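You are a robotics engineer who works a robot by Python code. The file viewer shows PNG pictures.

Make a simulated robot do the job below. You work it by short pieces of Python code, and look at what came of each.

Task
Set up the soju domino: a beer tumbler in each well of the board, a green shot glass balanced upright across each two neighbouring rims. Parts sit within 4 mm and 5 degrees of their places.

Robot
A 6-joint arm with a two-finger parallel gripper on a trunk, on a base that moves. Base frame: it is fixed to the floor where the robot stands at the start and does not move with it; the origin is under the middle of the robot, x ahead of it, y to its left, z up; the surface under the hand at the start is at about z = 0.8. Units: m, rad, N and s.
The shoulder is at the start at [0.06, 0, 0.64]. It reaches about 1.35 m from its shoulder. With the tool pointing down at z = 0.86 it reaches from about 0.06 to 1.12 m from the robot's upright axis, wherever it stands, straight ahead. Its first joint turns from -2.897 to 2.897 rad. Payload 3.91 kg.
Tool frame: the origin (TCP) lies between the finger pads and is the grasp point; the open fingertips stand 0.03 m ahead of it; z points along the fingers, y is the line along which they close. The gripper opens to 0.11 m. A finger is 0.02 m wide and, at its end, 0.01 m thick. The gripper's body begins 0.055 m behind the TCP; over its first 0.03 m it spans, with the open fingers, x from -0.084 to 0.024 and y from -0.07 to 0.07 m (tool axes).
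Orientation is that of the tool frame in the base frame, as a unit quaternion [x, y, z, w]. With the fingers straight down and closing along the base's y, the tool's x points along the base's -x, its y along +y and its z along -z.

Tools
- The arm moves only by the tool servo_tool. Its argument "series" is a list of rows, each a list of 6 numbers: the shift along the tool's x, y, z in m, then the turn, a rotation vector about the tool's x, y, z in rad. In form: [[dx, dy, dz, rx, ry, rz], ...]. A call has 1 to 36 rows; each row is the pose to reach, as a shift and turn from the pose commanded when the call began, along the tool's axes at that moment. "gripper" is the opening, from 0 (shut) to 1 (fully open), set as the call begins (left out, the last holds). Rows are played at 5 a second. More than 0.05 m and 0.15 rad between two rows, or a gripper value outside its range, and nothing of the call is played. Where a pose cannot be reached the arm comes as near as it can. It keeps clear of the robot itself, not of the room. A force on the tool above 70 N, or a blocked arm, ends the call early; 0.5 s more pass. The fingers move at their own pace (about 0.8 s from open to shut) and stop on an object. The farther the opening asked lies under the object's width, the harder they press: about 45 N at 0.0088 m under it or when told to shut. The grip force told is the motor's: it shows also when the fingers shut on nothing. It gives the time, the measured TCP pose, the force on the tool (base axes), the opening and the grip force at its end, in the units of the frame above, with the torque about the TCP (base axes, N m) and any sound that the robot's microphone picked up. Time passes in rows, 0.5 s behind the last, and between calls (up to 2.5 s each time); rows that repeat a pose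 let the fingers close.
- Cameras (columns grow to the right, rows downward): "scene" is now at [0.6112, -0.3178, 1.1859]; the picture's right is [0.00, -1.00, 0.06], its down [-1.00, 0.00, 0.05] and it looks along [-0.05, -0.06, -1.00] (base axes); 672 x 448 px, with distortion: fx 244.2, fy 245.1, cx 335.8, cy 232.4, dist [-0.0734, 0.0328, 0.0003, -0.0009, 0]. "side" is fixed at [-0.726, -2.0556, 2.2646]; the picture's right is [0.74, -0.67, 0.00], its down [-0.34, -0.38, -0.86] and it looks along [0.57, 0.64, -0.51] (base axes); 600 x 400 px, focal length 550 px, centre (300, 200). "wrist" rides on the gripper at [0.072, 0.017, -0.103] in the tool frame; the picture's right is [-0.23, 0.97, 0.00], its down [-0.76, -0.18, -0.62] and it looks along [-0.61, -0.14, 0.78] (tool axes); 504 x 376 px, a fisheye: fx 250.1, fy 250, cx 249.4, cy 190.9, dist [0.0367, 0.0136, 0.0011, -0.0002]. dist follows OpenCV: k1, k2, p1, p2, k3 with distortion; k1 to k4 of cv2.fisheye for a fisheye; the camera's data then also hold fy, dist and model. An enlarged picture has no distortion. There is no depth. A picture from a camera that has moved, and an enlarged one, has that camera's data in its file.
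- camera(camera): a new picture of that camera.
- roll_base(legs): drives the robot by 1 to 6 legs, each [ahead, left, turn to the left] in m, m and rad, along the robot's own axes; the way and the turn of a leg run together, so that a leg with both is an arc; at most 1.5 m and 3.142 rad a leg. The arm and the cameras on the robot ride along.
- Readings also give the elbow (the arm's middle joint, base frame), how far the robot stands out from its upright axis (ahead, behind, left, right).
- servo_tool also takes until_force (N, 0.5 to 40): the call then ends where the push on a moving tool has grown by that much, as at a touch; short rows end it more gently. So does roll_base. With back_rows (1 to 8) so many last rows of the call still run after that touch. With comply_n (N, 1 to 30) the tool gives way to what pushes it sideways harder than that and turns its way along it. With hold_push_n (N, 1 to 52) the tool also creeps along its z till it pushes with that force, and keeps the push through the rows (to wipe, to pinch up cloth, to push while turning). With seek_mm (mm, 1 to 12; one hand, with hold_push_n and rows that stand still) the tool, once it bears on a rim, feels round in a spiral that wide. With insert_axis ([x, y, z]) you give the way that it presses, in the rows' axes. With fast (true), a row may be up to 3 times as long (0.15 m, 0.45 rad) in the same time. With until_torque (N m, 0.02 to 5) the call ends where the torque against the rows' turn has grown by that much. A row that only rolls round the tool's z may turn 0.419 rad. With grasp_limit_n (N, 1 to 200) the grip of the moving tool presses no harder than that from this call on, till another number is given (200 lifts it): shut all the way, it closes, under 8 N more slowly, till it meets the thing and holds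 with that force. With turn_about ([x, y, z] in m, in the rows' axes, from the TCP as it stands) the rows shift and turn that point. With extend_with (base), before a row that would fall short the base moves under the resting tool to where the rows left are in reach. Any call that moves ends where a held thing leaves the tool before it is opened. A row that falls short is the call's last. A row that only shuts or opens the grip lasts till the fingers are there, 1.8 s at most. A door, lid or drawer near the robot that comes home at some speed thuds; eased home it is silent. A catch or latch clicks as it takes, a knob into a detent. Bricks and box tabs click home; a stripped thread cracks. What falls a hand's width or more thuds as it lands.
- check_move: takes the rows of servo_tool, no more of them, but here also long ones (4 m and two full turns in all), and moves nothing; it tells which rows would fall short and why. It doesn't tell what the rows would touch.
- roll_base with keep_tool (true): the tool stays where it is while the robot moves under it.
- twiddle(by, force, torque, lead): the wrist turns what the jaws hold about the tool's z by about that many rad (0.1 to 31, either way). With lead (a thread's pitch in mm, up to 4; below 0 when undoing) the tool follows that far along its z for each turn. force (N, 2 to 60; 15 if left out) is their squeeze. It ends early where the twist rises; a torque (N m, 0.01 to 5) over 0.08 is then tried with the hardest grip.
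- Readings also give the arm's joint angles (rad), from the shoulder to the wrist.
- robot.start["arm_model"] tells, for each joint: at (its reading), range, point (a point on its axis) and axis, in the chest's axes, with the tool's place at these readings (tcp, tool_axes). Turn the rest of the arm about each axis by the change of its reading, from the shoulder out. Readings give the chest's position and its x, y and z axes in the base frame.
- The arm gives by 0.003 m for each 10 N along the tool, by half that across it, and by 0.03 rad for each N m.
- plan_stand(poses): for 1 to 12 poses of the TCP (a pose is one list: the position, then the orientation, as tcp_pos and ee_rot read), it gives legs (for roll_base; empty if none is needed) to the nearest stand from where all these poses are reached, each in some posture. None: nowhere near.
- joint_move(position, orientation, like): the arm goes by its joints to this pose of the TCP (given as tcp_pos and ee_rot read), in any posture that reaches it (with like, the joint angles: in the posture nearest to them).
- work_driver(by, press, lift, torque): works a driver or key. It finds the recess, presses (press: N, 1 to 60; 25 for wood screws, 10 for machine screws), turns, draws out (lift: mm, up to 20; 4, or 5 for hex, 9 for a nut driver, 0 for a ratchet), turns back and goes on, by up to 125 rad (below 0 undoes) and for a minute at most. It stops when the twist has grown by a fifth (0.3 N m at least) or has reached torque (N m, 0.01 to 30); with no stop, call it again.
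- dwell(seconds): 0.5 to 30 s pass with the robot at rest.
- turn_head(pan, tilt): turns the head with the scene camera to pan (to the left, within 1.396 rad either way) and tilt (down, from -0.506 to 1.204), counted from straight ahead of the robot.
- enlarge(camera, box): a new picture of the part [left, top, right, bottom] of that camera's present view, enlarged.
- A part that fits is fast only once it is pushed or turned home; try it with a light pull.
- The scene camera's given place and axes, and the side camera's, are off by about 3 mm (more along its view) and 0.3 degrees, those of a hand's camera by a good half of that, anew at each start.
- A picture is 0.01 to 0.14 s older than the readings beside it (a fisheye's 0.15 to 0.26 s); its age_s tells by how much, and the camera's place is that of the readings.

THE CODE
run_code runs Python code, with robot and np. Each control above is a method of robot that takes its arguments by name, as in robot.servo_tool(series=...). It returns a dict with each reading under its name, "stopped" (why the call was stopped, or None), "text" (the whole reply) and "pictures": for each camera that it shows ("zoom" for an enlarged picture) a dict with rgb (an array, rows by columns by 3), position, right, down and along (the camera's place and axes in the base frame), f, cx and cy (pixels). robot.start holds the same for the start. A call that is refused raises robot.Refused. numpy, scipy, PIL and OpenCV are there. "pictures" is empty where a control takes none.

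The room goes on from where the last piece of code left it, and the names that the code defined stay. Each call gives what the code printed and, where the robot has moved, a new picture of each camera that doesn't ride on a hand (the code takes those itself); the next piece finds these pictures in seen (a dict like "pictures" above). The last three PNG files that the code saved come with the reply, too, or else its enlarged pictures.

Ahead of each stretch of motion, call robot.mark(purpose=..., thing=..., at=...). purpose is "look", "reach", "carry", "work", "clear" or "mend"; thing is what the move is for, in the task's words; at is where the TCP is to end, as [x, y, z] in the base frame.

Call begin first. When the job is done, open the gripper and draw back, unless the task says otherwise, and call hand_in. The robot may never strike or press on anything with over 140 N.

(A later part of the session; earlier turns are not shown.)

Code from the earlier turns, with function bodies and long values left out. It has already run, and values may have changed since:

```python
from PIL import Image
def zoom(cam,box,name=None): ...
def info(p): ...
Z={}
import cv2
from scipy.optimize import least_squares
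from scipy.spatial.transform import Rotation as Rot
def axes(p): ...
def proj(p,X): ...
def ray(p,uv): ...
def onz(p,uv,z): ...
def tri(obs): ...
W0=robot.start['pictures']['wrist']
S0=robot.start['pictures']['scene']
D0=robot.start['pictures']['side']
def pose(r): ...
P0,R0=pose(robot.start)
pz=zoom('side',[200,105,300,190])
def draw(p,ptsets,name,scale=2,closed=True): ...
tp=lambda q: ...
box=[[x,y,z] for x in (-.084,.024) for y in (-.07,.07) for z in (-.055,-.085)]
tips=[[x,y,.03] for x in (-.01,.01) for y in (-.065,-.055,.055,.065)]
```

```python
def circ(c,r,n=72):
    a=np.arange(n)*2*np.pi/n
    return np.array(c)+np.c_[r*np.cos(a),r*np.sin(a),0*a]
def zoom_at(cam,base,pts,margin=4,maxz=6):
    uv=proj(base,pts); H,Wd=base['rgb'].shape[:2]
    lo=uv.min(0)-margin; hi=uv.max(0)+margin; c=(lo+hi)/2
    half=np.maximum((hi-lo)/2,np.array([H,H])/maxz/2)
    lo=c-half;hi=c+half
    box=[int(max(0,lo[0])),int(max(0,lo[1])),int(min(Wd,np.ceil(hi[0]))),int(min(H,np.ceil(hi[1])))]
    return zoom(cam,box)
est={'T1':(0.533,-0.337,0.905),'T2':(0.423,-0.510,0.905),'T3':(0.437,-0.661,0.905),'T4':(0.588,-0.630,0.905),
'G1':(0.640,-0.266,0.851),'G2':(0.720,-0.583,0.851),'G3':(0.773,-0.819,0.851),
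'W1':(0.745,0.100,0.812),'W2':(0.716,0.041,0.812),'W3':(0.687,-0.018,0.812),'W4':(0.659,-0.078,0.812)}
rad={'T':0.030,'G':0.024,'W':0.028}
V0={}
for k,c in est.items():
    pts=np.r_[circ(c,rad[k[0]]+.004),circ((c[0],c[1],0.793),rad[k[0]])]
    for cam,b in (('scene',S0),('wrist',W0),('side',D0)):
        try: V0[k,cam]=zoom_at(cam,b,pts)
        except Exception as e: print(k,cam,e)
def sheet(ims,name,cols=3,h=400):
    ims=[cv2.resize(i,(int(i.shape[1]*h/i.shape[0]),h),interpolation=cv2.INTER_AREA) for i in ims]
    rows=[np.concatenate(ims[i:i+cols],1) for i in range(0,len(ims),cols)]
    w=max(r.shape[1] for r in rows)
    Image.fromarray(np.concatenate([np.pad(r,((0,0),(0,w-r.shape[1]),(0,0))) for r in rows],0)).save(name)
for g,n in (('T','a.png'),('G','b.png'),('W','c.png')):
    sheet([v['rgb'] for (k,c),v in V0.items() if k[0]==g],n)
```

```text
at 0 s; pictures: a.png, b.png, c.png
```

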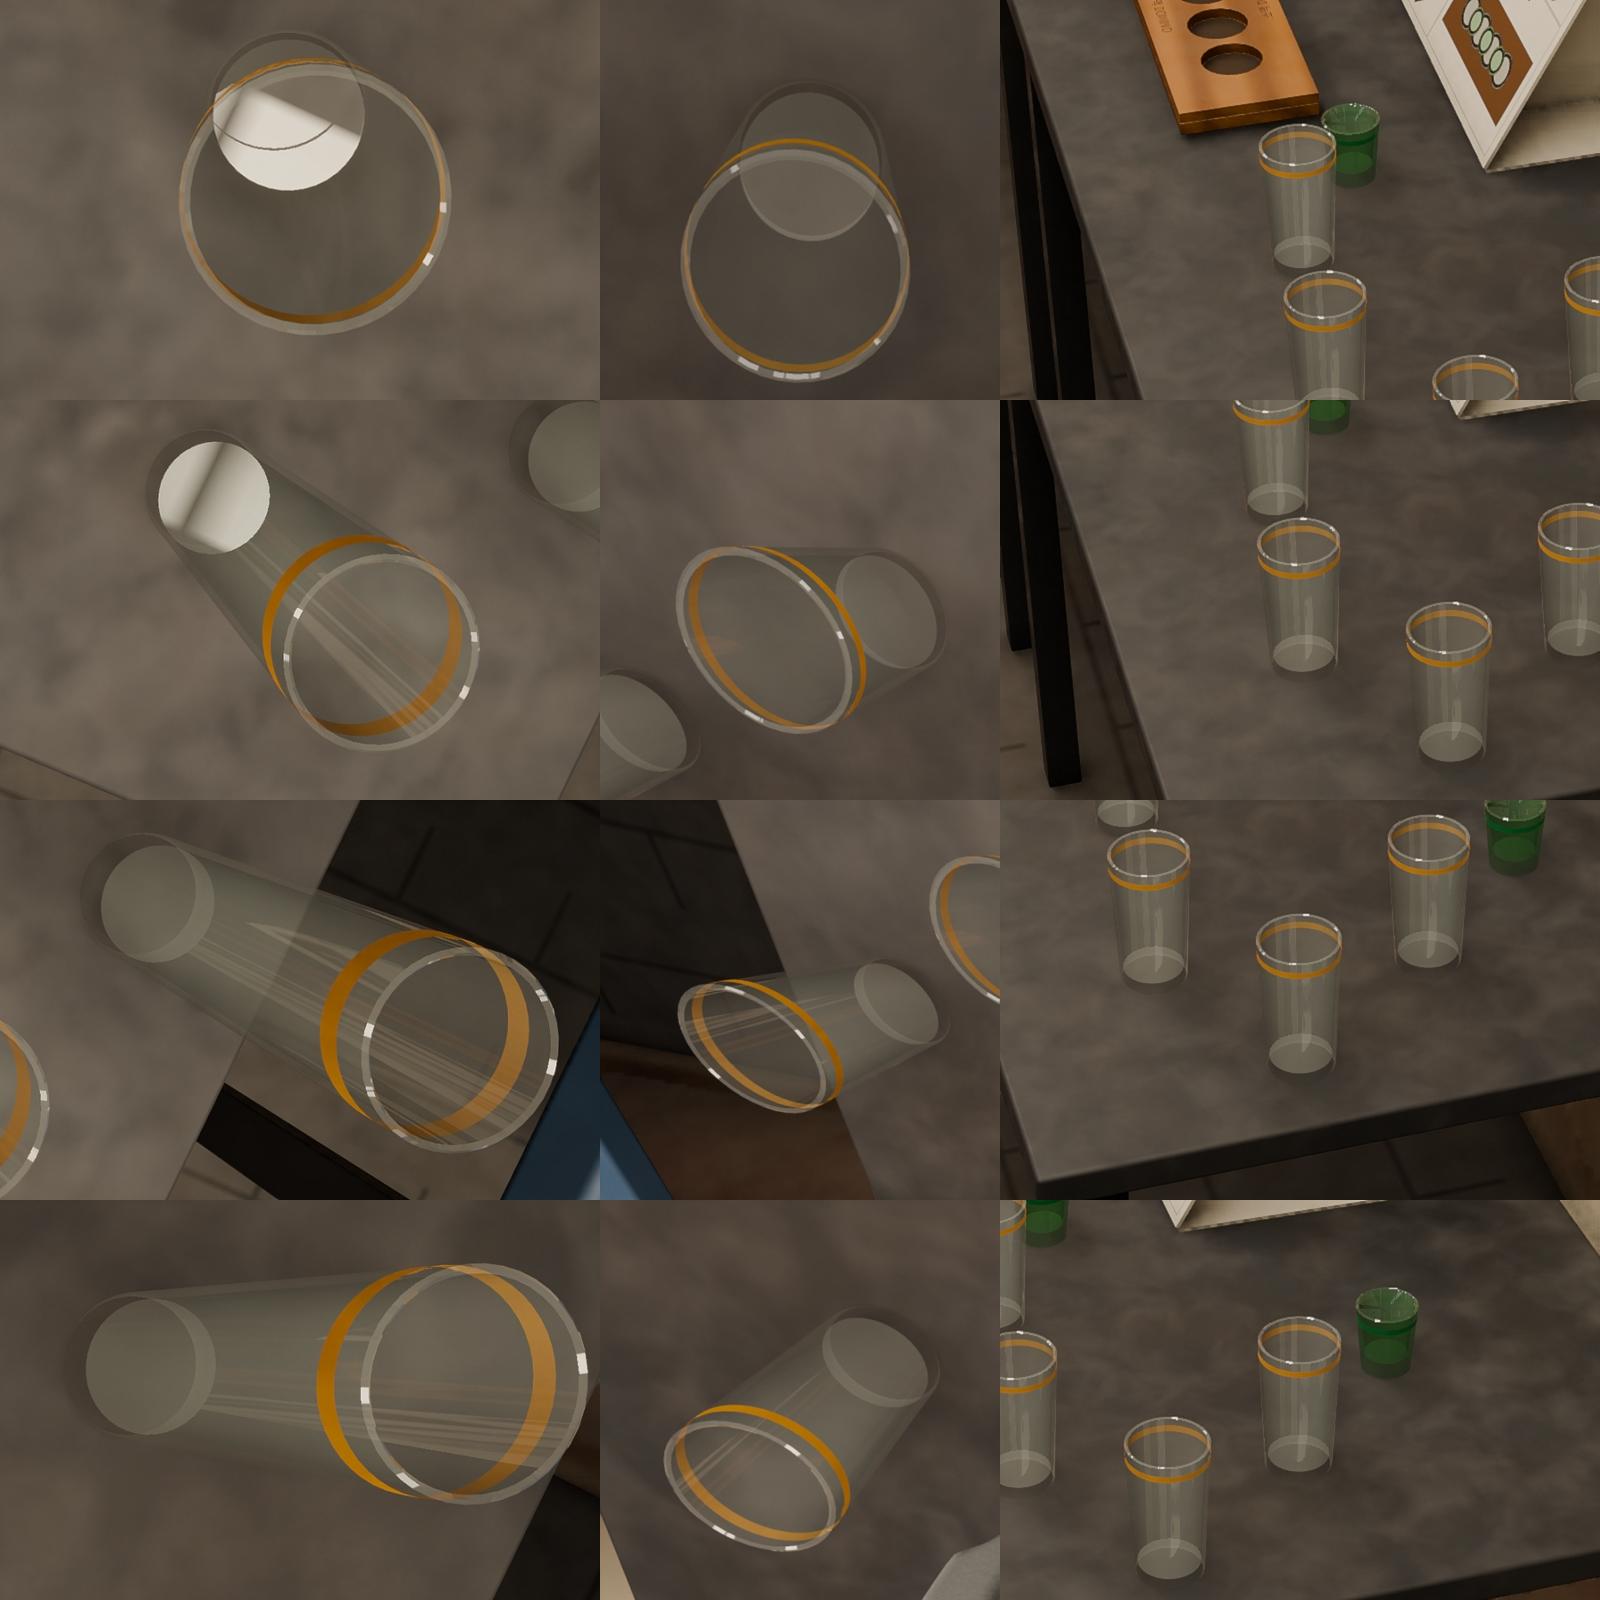

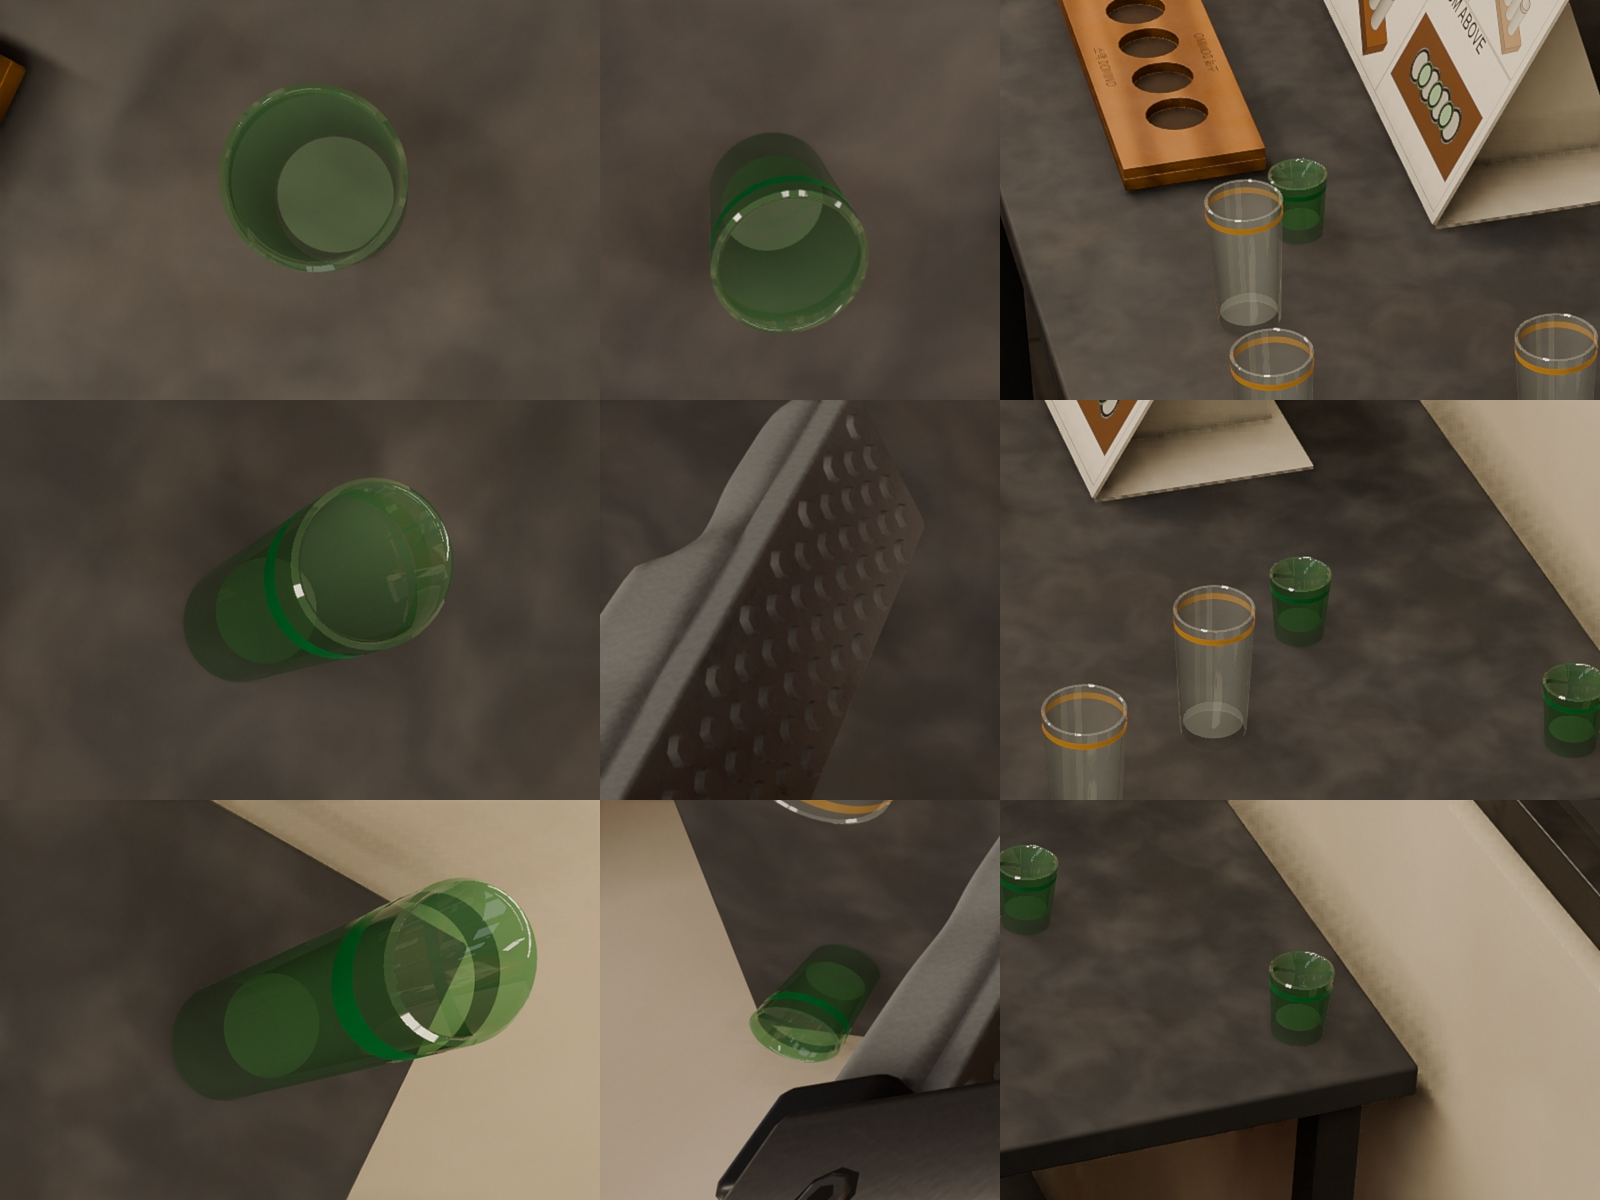

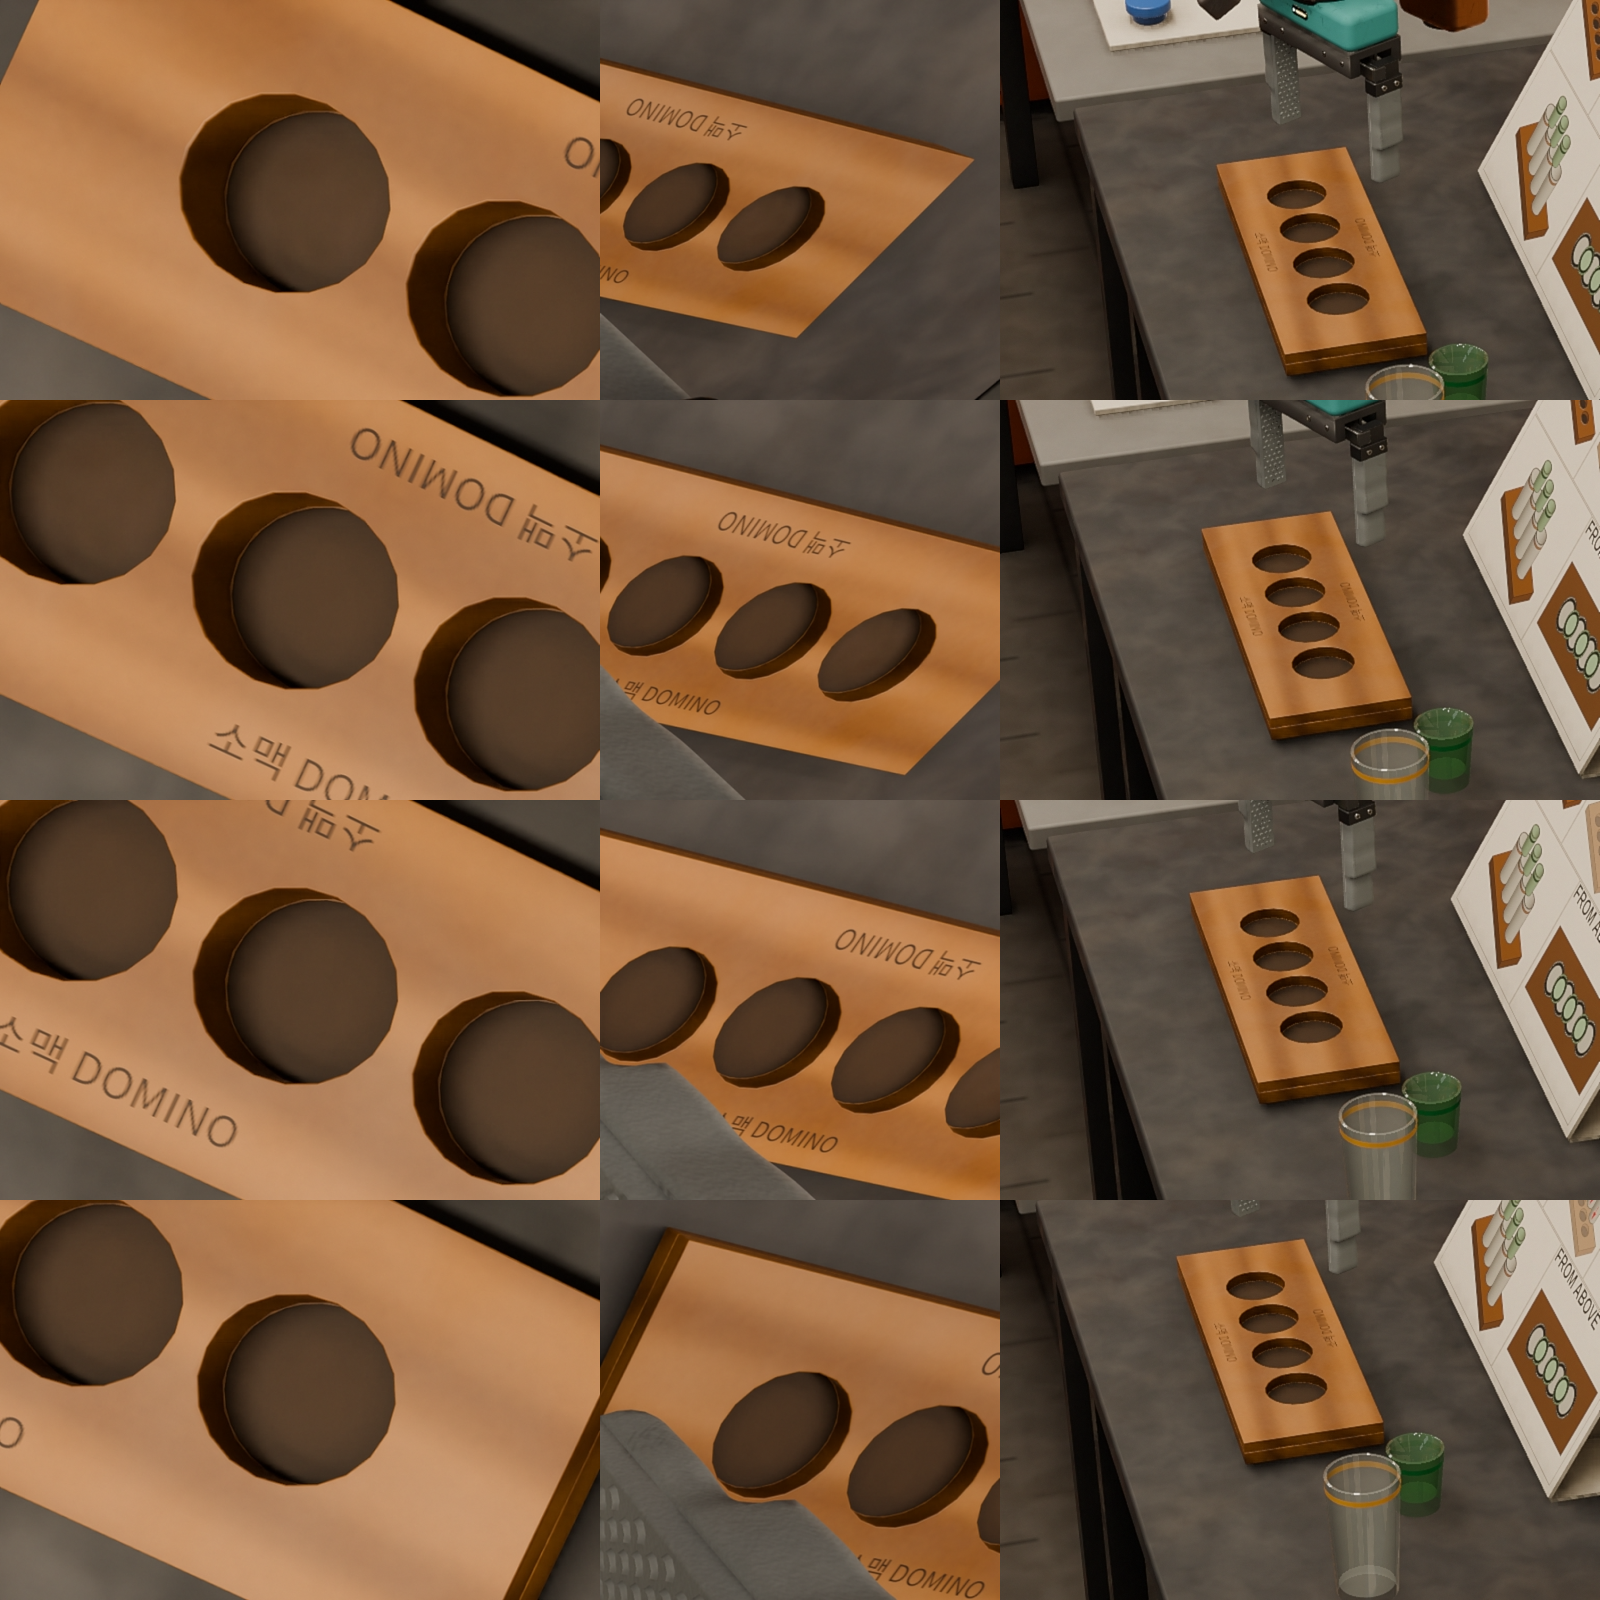

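```python
from scipy.ndimage import map_coordinates, gaussian_filter
from scipy.optimize import minimize
def samp(im,uv): return map_coordinates(im,[uv[:,1]-.5,uv[:,0]-.5],order=1,mode='nearest')
def feat(p,kind):
    a=p['rgb'].astype(float)
    if kind in('T','F'): f=a[...,2]
    elif kind=='W': f=-a[...,0]
    elif kind=='G': f=a[...,1]
    elif kind=='Gc': f=(a[...,1]-a[...,0])/(a.sum(2)+30)*400
    elif kind=='L': f=a.mean(2)
    elif kind=='D': f=-a.mean(2)
    return gaussian_filter(f,0.8)
def fitc(p,kind,c,r,w=None,span=0.008,rspan=0.0015,clip=8,n=120,mask=None,R=np.eye(3),step=0.0005):
    # circle of outer radius r (feature high inside); if w: ring of that width
    im=feat(p,kind); a=np.arange(n)*2*np.pi/n; U=np.c_[np.cos(a),np.sin(a),0*a]@R.T
    if mask is not None: U=U[mask(U)]
    c=np.array(c,float)
    uv=proj(p,c+r*U); uv2=proj(p,c+(r+.001)*U); t=proj(p,c+r*U+.001*np.cross(R[:,2],U))-uv
    t/=np.linalg.norm(t,axis=1,keepdims=True)
    pxmm=np.abs(t[:,0]*(uv2-uv)[:,1]-t[:,1]*(uv2-uv)[:,0]); d=(np.clip(1.0/pxmm,0.15,1.2)*.001)[:,None]
    def vals(q,dd=1):
        cc=c+R@[q[0],q[1],0]; rr=r+q[2]; e=np.maximum(d,.0004) if dd>1 else d
        s=np.tanh((samp(im,proj(p,cc+(rr-e)*U))-samp(im,proj(p,cc+(rr+e)*U)))/clip)
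        if w: s=(s+np.tanh((samp(im,proj(p,cc+(rr-w+e)*U))-samp(im,proj(p,cc+(rr-w-e)*U)))/clip))/2
        return s
    # coarse search on a rectified image
    res=step/2; half=span+r+rspan+.002; g=np.arange(-int(half/res),int(half/res)+1)*res
    X,Y=np.meshgrid(g,g); rect=samp(im,proj(p,c+np.c_[X.ravel(),Y.ravel(),0*X.ravel()]@R.T)).reshape(X.shape)
    Ul=U@R; m=int(span/res); k0=len(g)//2; best=(-9,None)
    def sh(v): 
        i,j=int(round(v[1]/res))+k0,int(round(v[0]/res))+k0; return rect[i-m:i+m+1,j-m:j+m+1]
    for dr in np.arange(-rspan,rspan+1e-9,res):
        S=0
        for u,e in zip(Ul,np.maximum(d[:,0],.0004)):
            S=S+np.tanh((sh((r+dr-e)*u)-sh((r+dr+e)*u))/clip)
            if w: S=S+np.tanh((sh((r+dr-w+e)*u)-sh((r+dr-w-e)*u))/clip)
        i,j=np.unravel_index(S.argmax(),S.shape)
        if S.max()>best[0]: best=(S.max(),[(j-m)*res,(i-m)*res,dr])
    clip*=2
    q0=np.array(best[1])*1000
    if rspan>0:
        o=minimize(lambda q:-vals(q/1000).mean(),q0,method='Nelder-Mead',options=dict(xatol=.005,fatol=1e-5,initial_simplex=np.r_[[q0],q0+np.eye(3)*.15])); q=o.x/1000
    else:
        q0=q0[:2]; o=minimize(lambda q:-vals(np.r_[q,0]/1000).mean(),q0,method='Nelder-Mead',options=dict(xatol=.005,fatol=1e-5,initial_simplex=np.r_[[q0],q0+np.eye(2)*.15])); q=np.r_[o.x,0]/1000
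    return dict(c=c+R@[q[0],q[1],0],r=r+q[2],score=-o.fun,p=p,R=R)
def over(f,scale=1,extra=[]):
    return draw(f['p'],[f['c']+circ((0,0,0),f['r'],36)@f['R'].T]+extra,None,scale=scale)
F0={}
for (k,cam),p in V0.items():
    if (k,cam)==('G2','wrist'): continue
    c=np.array(est[k])+([.006,-.006,0] if cam=='side' else 0)
    if k[0]=='T': f=fitc(p,'T',c,.030,w=.0022,span=.012)
    elif k[0]=='W': f=fitc(p,'W',c,.027,span=.015,clip=30)
    else: f=fitc(p,'G',c,.024,w=.002,span=.012,clip=5)
    F0[k,cam]=f; print(k,cam,f['c'],round(f['r'],5),round(f['score'],2))
for g,n in (('T','a.png'),('G','b.png'),('W','c.png')):
    sheet([over(v) for (k,c),v in F0.items() if k[0]==g],n)
```

```text
T1 scene [ 0.5376 -0.3402  0.905 ] 0.03011 0.74
T1 wrist [ 0.5385 -0.3404  0.905 ] 0.03021 0.79
T1 side [ 0.53  -0.338  0.905] 0.02961 0.91
T2 scene [ 0.4267 -0.5141  0.905 ] 0.03021 0.74
T2 wrist [ 0.4281 -0.5147  0.905 ] 0.03011 0.84
T2 side [ 0.4216 -0.5105  0.905 ] 0.02972 0.93
T3 scene [ 0.4396 -0.6673  0.905 ] 0.03019 0.83
T3 wrist [ 0.4417 -0.6674  0.905 ] 0.03004 0.9
T3 side [ 0.4354 -0.6621  0.905 ] 0.02975 0.92
T4 scene [ 0.5919 -0.6366  0.905 ] 0.03003 0.79
T4 wrist [ 0.5936 -0.6376  0.905 ] 0.03005 0.88
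T4 side [ 0.5855 -0.6322  0.905 ] 0.02974 0.9
G1 scene [ 0.6459 -0.2688  0.851 ] 0.02401 0.61
G1 wrist [ 0.6465 -0.2682  0.851 ] 0.02408 0.69
G1 side [ 0.6365 -0.2679  0.851 ] 0.0232 0.7
G2 scene [ 0.7262 -0.5879  0.851 ] 0.02376 0.7
G2 side [ 0.7185 -0.5859  0.851 ] 0.02337 0.73
G3 scene [ 0.7747 -0.8133  0.851 ] 0.02504 0.4
G3 wrist [ 0.783  -0.8271  0.851 ] 0.0251 0.3
G3 side [ 0.7719 -0.8221  0.851 ] 0.02349 0.72
W1 scene [0.7465 0.0932 0.812 ] 0.02723 0.76
W1 wrist [0.7502 0.0963 0.812 ] 0.02743 0.79
W1 side [0.7396 0.0977 0.812 ] 0.0264 0.77
W2 scene [0.7186 0.0355 0.812 ] 0.02726 0.77
W2 wrist [0.7221 0.0379 0.812 ] 0.02744 0.8
W2 side [0.7124 0.0405 0.812 ] 0.02642 0.76
W3 scene [ 0.6906 -0.0222  0.812 ] 0.02731 0.78
W3 wrist [ 0.6939 -0.0206  0.812 ] 0.02742 0.8
W3 side [ 0.6853 -0.0165  0.812 ] 0.02648 0.77
W4 scene [ 0.6626 -0.08    0.812 ] 0.02732 0.81
W4 wrist [ 0.6659 -0.079   0.812 ] 0.02739 0.78
W4 side [ 0.6582 -0.0734  0.812 ] 0.02643 0.8
at 0 s; pictures: a.png, b.png, c.png
```

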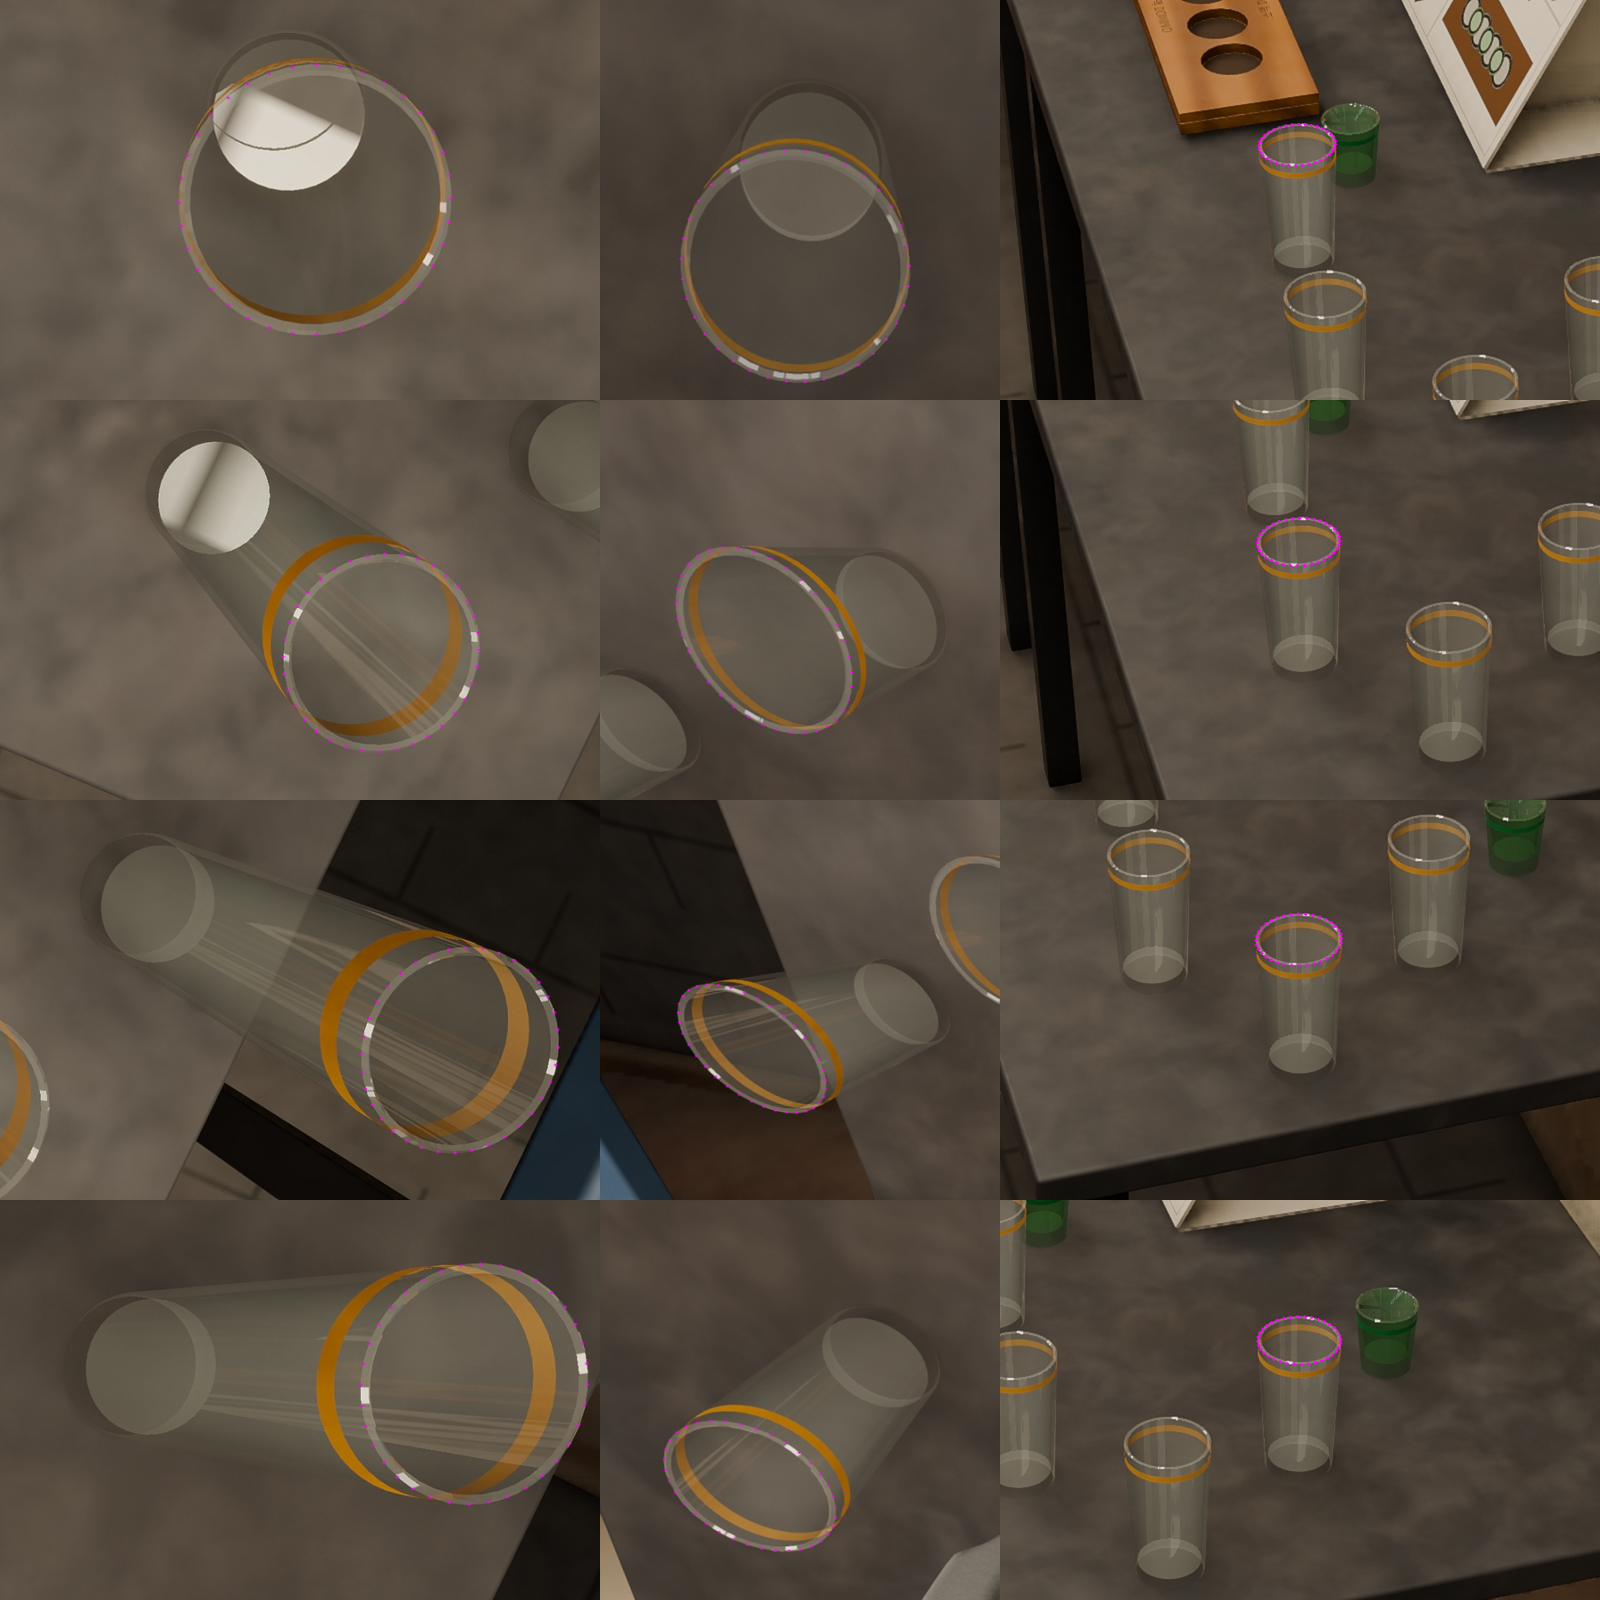

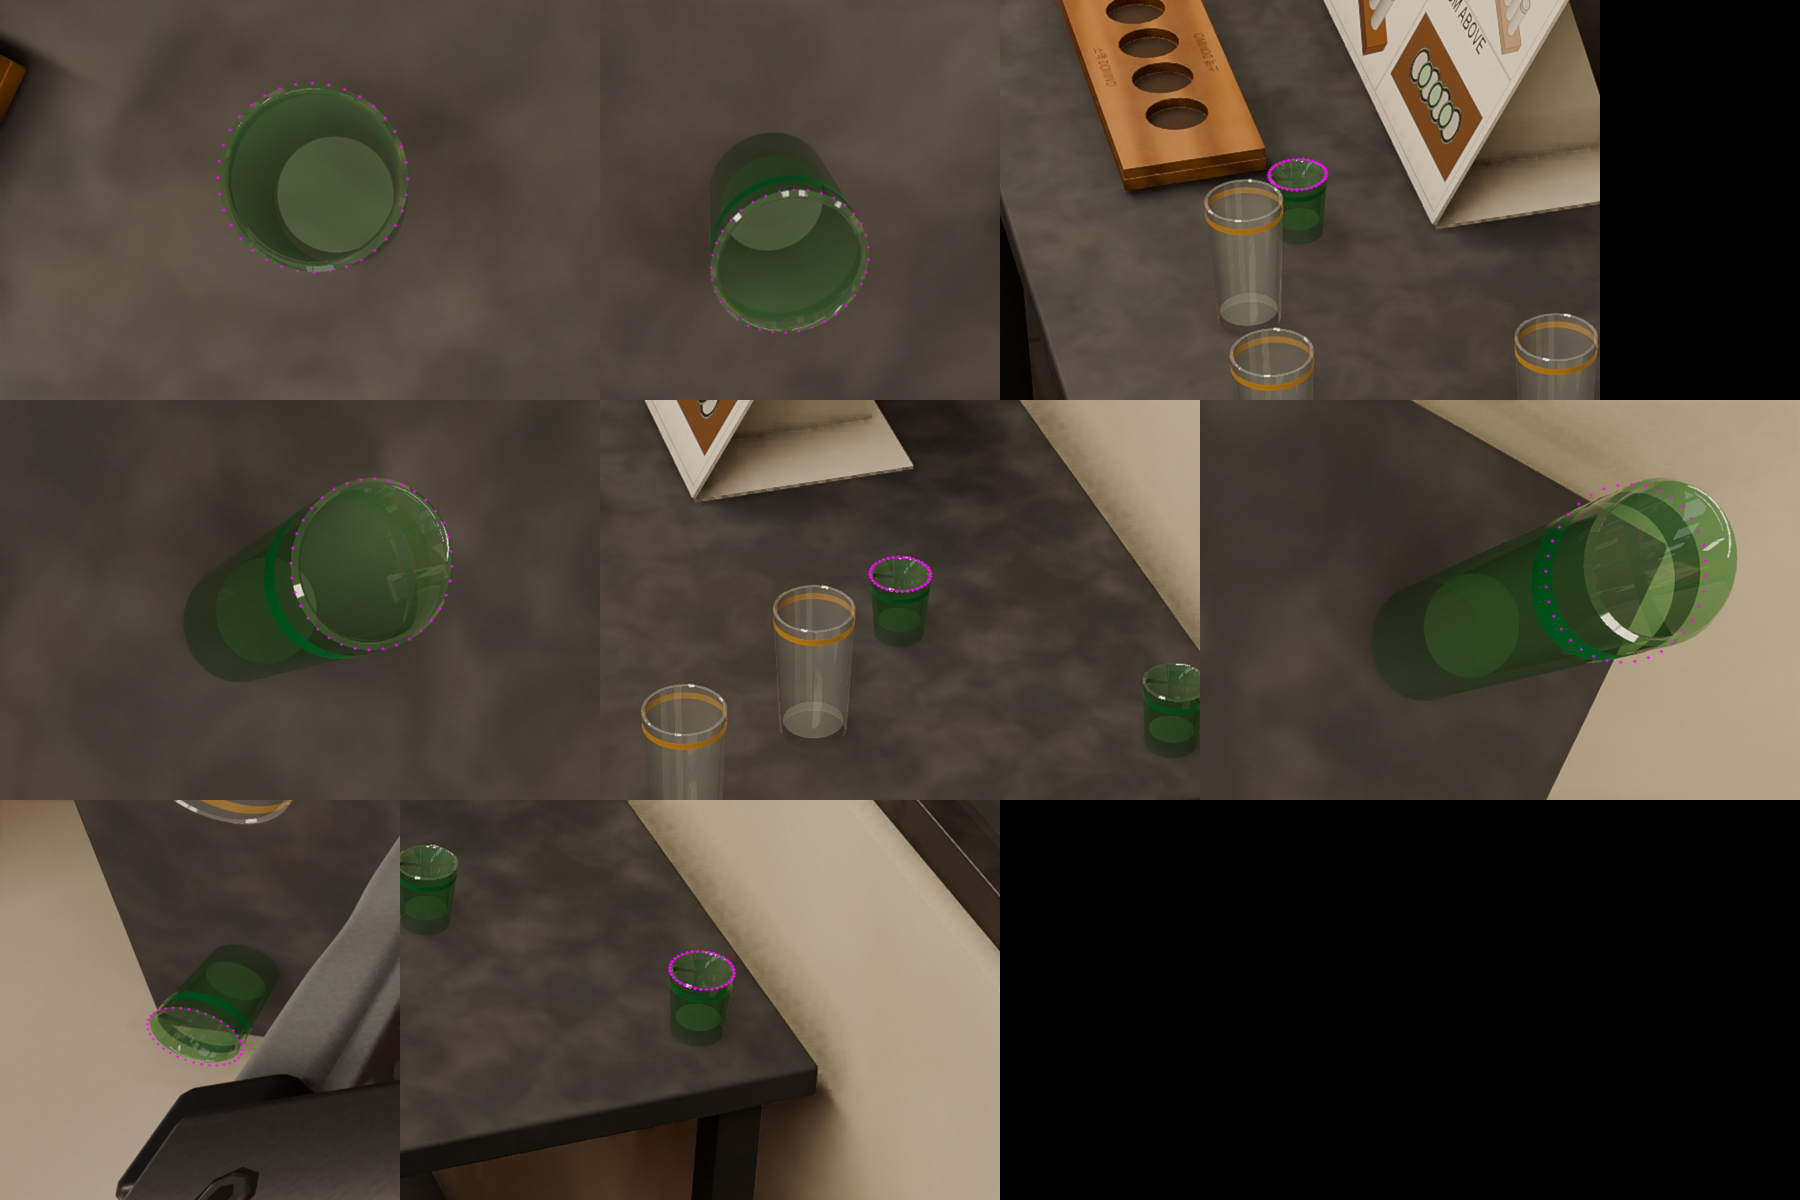

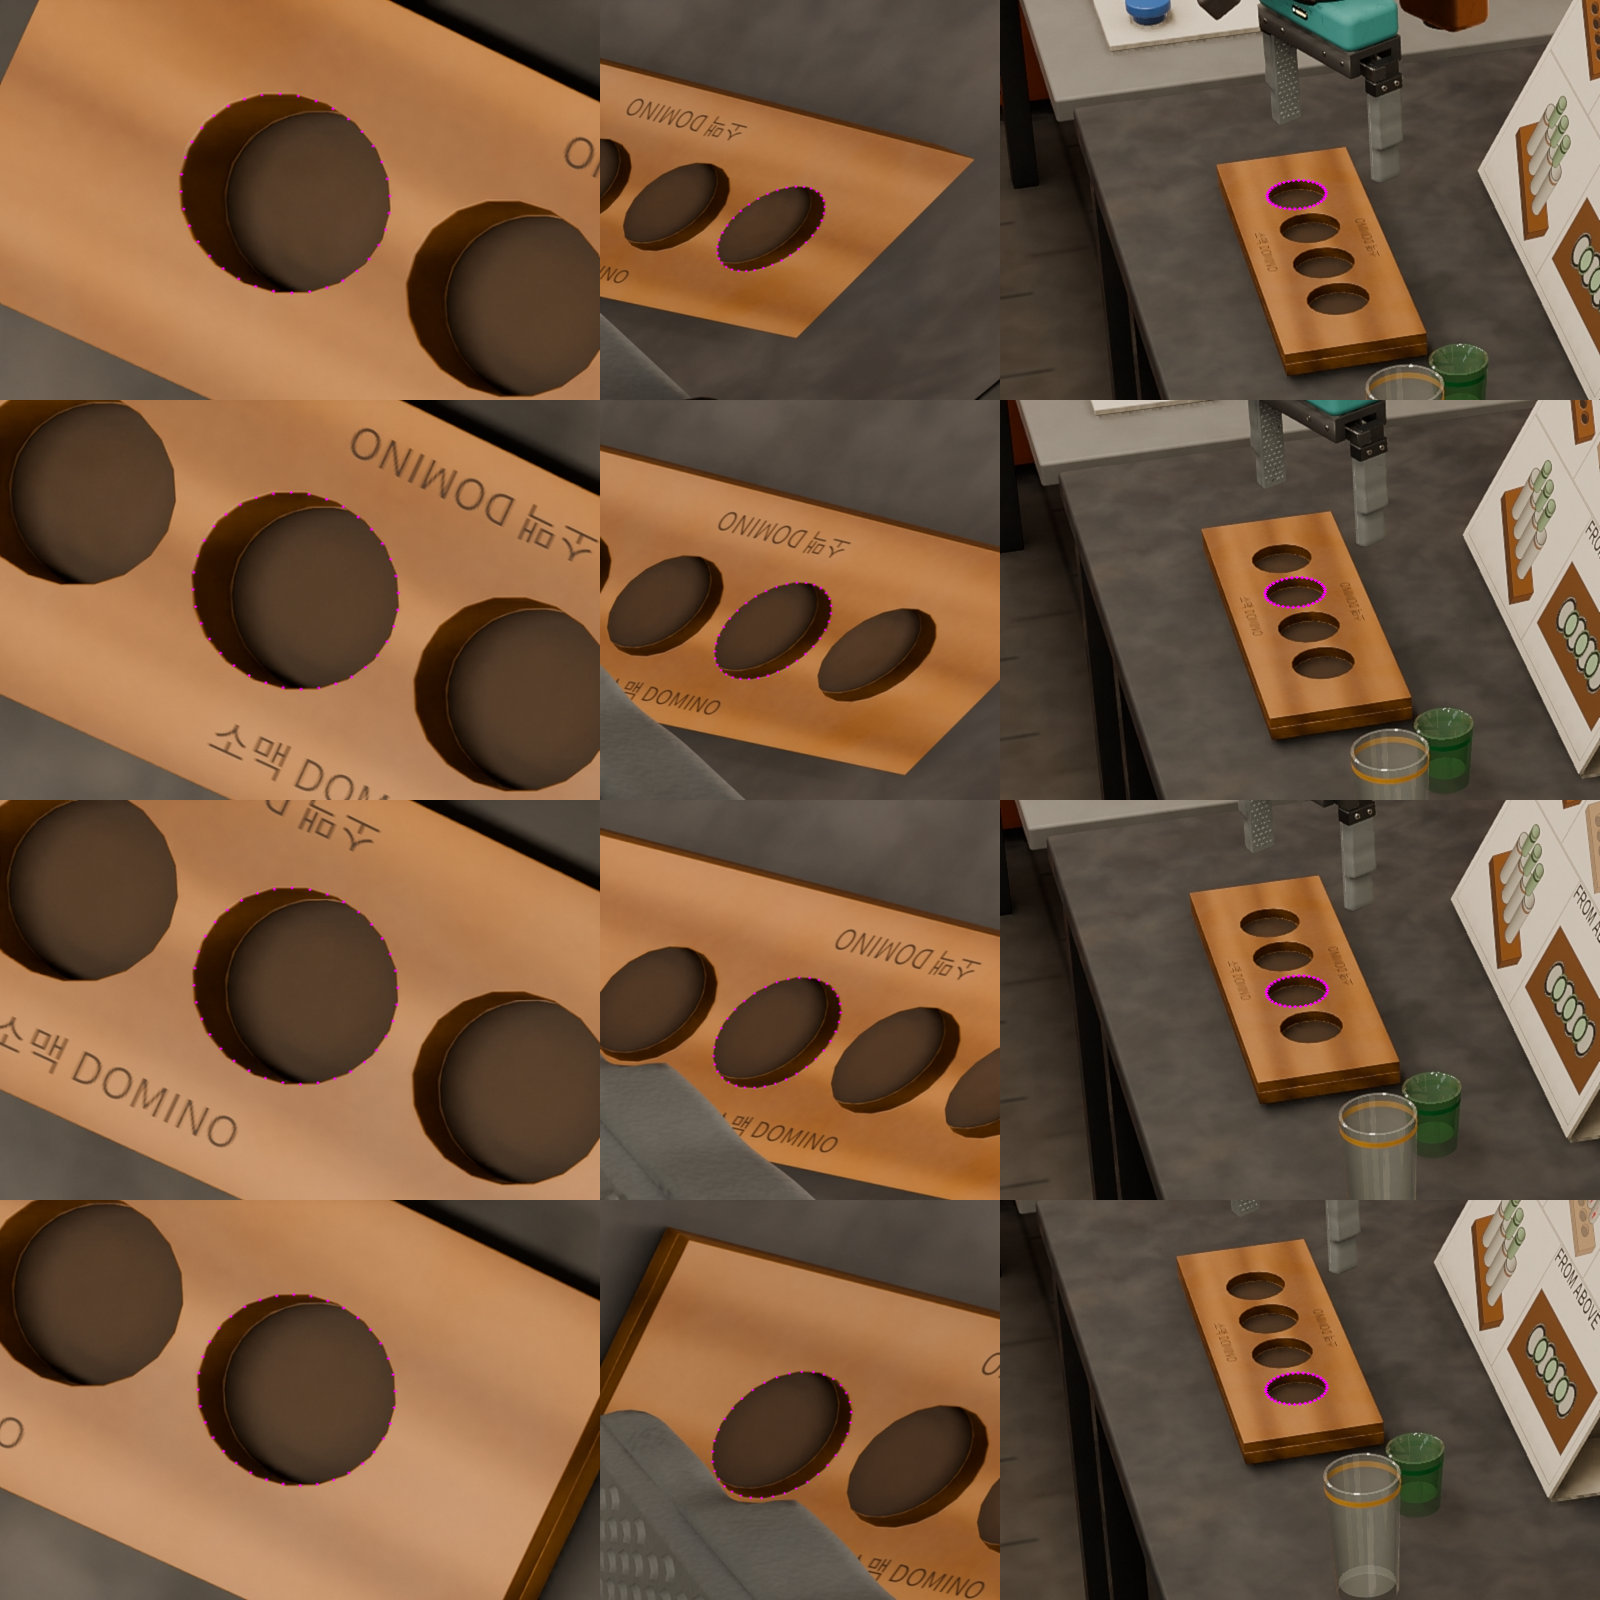

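```python
OBS=[]  # (object, class, cam, station, fit)
for (k,cam),f in F0.items():
    if f['score']>.55: OBS.append((k,k[0],cam,0,f))
CAL={c:np.zeros(6) for c in('scene','wrist','side')}
def corr(p,cam,e=None,st=None):
    e=CAL[cam] if e is None else e
    A=axes(p); q=dict(p); pos=np.array(p['position'])+e[:3]@A
    A2=Rot.from_rotvec(e[3:]).as_matrix().T@A
    if st is not None:
        d,piv=st; Rs=Rot.from_rotvec(d[3:]).as_matrix(); pos=piv+Rs@(pos-piv)+d[:3]; A2=A2@Rs.T
    q['position']=pos;q['right'],q['down'],q['along']=A2
    return q
ST={0:P0}
def BA(verbose=True,stsig=(.0004,.001)):
    objs=sorted({o[0] for o in OBS}); cls=sorted({o[1] for o in OBS}); sts=sorted({o[3] for o in OBS}); cams=sorted({o[2] for o in OBS})
    x0=[];ix={}
    def add(n,v): ix[n]=slice(len(x0),len(x0)+len(v)); x0.extend(v)
    for c in cams: add(c,[0]*6)
    for s_ in sts: add(('st',s_),[0]*6)
    for k in objs: add(k,list([o for o in OBS if o[0]==k][0][4]['c'][:2]))
    for k in cls:
        f=[o for o in OBS if o[1]==k][0][4]; add(('cl',k),[f['c'][2],f['r']])
    def resf(x,show=False):
        R=[]
        for k,cl,cam,s_,f in OBS:
            p=corr(f['p'],cam,x[ix[cam]],None if cam=='side' else (x[ix['st',s_]],ST[s_]))
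            z,r=x[ix['cl',cl]]
            cc=(f['c']-f['p']['position'])@axes(f['p']).T
            d=cc@np.array([p['right'],p['down'],p['along']]); t=(z-p['position'][2])/d[2]; X=p['position']+d*t
            dist=np.linalg.norm(d); sg=.0001+dist*(.00015 if cam=='side' else .0003)
            e=np.r_[X[:2]-x[ix[k]],f['r']*t-r]
            if show: print(k,cam,s_,e*1000)
            R.extend(e/[sg,sg,.001 if cam=='side' else .00015])
        for c in cams:
            a=.55 if c=='wrist' else 1
            R.extend(x[ix[c]]/(a*np.array([.002,.002,.003,.0035,.0035,.0035])))
        for s_ in sts: R.extend(x[ix['st',s_]]/np.repeat(stsig,3))
        return np.array(R)
    o=least_squares(resf,np.array(x0,float),x_scale=.001,diff_step=None)
    x=o.x; sd=np.sqrt(np.diag(np.linalg.inv(o.jac.T@o.jac)))
    if verbose>1: resf(x,True)
    out={n:x[s_] for n,s_ in ix.items()}
    for c in cams: CAL[c]=out[c]
    if verbose:
        print('cost',o.cost*2,len(o.fun)-len(x))
        for n,s_ in ix.items(): print(n,x[s_],'+-',sd[s_])
    return out
M=BA(2)
```

```text
T1 scene 0 [-0.0164 -0.0166  0.0506]
T1 wrist 0 [0.032  0.019  0.0434]
T1 side 0 [-0.0611  0.0085 -0.242 ]
T2 scene 0 [ 0.0008 -0.0016  0.0795]
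T2 wrist 0 [-0.0163 -0.0033 -0.0294]
T2 side 0 [ 0.0645  0.0205 -0.1413]
T3 scene 0 [-0.0491 -0.0625  0.0496]
T3 wrist 0 [ 0.0521  0.0637 -0.0796]
T3 side 0 [ 0.0007  0.009  -0.113 ]
T4 scene 0 [ 0.0447  0.0978 -0.0247]
T4 wrist 0 [-0.0046 -0.1084 -0.0757]
T4 side 0 [-0.1637 -0.041  -0.1147]
G1 scene 0 [ 0.024  -0.0006  0.1173]
G1 wrist 0 [-0.0743  0.0105  0.0467]
G1 side 0 [ 0.1858 -0.0435 -0.658 ]
G2 scene 0 [-0.0261  0.0075 -0.1302]
G2 side 0 [ 0.1079 -0.0311 -0.4806]
G3 side 0 [-0.      0.     -0.3661]
W1 scene 0 [-0.001  -0.0627 -0.0177]
W1 wrist 0 [0.0447 0.0808 0.0062]
W1 side 0 [-0.1441 -0.0137 -0.451 ]
W2 scene 0 [-0.0047 -0.0115 -0.0096]
W2 wrist 0 [0.0424 0.0448 0.0189]
W2 side 0 [-0.1295 -0.108  -0.4299]
W3 scene 0 [0.0247 0.0168 0.0264]
W3 wrist 0 [-0.0313 -0.02    0.0087]
W3 side 0 [ 0.0015 -0.0036 -0.3696]
W4 scene 0 [0.0207 0.0234 0.0208]
W4 wrist 0 [-0.0535 -0.0849 -0.0162]
W4 side 0 [ 0.1092  0.2207 -0.4216]
cost 12.149613957731102 62
scene [ 0.0006  0.0016 -0.0013  0.005  -0.0012 -0.0028] +- [0.001  0.0012 0.0013 0.0018 0.0012 0.0013]
side [ 0.0002 -0.0001 -0.0002  0.0016  0.003   0.0005] +- [0.0018 0.0018 0.003  0.0008 0.0008 0.0014]
wrist [ 0.0003  0.0002  0.001   0.0002 -0.0013 -0.0006] +- [0.001  0.001  0.0014 0.0016 0.0013 0.0012]
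('st', 0) [-0.      0.     -0.     -0.0003 -0.0003  0.0001] +- [0.0004 0.0004 0.0004 0.0009 0.0009 0.0009]
G1 [ 0.6458 -0.2689] +- [0.0013 0.0012]
G2 [ 0.7271 -0.5876] +- [0.0014 0.0013]
G3 [ 0.7801 -0.8243] +- [0.0016 0.0014]
T1 [ 0.538  -0.3404] +- [0.0012 0.0011]
T2 [ 0.4287 -0.5131] +- [0.0012 0.0011]
T3 [ 0.4421 -0.6647] +- [0.0012 0.0012]
T4 [ 0.5928 -0.6349] +- [0.0013 0.0012]
W1 [0.7431 0.086 ] +- [0.0017 0.0019]
W2 [0.7157 0.0291] +- [0.0016 0.0018]
W3 [ 0.6884 -0.0278] +- [0.0015 0.0016]
W4 [ 0.661  -0.0847] +- [0.0015 0.0015]
('cl', 'G') [0.8527 0.0239] +- [0.0015 0.0001]
('cl', 'T') [0.9078 0.0299] +- [0.0014 0.0001]
('cl', 'W') [0.8213 0.0268] +- [0.0017 0.0001]
at 0 s; pictures: none, as the robot has not moved
```

```python
def zr_scan(views,zs,rs,kind='L',near=True,sign=0,lim=0.0):
    S=np.zeros((len(zs),len(rs)))
    for p,c in views:
        im=feat(p,kind); a=np.arange(90)*2*np.pi/90; U=np.c_[np.cos(a),np.sin(a),0*a]
        v=p['position'][:2]-c; v/=np.linalg.norm(v)
        U=U[(U[:,:2]@v)*(1 if near else -1)>lim]
        for i,z in enumerate(zs):
            for j,r in enumerate(rs):
                cc=np.r_[c,z]; g=np.tanh((samp(im,proj(p,cc+(r-.0003)*U))-samp(im,proj(p,cc+(r+.0003)*U)))/6).mean()
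                S[i,j]+=abs(g) if sign==0 else g*sign
    i,j=np.unravel_index(S.argmax(),S.shape); return zs[i],rs[j],S.max()/len(views)
zs=np.arange(.790,.806,.0004)
print('shot base',zr_scan([(corr(V0[k,c],c),M[k]) for k,c in [('G1','wrist'),('G2','scene'),('G3','scene'),('G3','wrist'),('G1','side'),('G2','side'),('G3','side')]],zs,np.arange(.017,.023,.0002),'Gc',sign=1))
print('tumbler base',zr_scan([(corr(V0[k,c],c),M[k]) for k in ('T1','T2','T3','T4') for c in('scene','wrist')],zs,np.arange(.022,.028,.0002),'L'))
print('well floor',zr_scan([(corr(V0[k,c],c),M[k]) for k in ('W1','W2','W3','W4') for c in('scene','wrist')],np.arange(.802,.818,.0004),np.arange(.024,.029,.0002),'T',near=False,sign=1,lim=.3))
print('tumbler floor',zr_scan([(corr(V0[k,c],c),M[k]) for k in ('T1','T2','T3','T4') for c in('scene','wrist')],np.arange(.802,.818,.0004),np.arange(.019,.026,.0002),'L',sign=1,lim=-2))
sg=corr(Z['sign'],'side'); s2=corr(Z['sign2'],'scene')
A,_=tri([(s2,(541,305)),(sg,(260,383))]);print('sign near bottom',A,_)
B,_=tri([(s2,(30,41)),(sg,(181,222))]);print('far?',B,_, onz(s2,(30,41),.80), onz(sg,(181,222),.82))
print('base plate corner',onz(sg,(409,362),.801),onz(s2,(647,88),.801))
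ims=[]
for k,c in [('T2','scene'),('T1','wrist'),('T4','wrist'),('G2','scene'),('G1','wrist'),('G3','scene')]:
    ims.append(draw(corr(V0[k,c],c),[circ(np.r_[M[k],.7995],.025 if k[0]=='T' else .020,24),circ(np.r_[M[k],M['cl',k[0]][0]],M['cl',k[0]][1],24)],None,1))
sheet(ims,'a.png',h=448)
pz=zoom('side',[150,60,420,300],'b.png'); Z['wide']=pz
```

```text
shot base (np.float64(0.7971999999999992), np.float64(0.019399999999999987), np.float64(0.7478757566736391))
tumbler base (np.float64(0.8059999999999983), np.float64(0.022399999999999996), np.float64(0.932168070570206))
well floor (np.float64(0.811999999999999), np.float64(0.026799999999999984), np.float64(0.8288640316496669))
tumbler floor (np.float64(0.8067999999999995), np.float64(0.022599999999999978), np.float64(0.9290716925778509))
sign near bottom [ 0.7293 -0.3403  0.8018] [0.0002 0.0002]
far? [0.907  0.0304 0.8087] [0.0005 0.0005] [[0.9143 0.0383 0.8   ]] [[0.8939 0.0144 0.82  ]]
base plate corner [[ 0.8985 -0.4269  0.801 ]] [[ 0.9005 -0.4239  0.801 ]]
at 0 s; pictures: a.png, b.png
```

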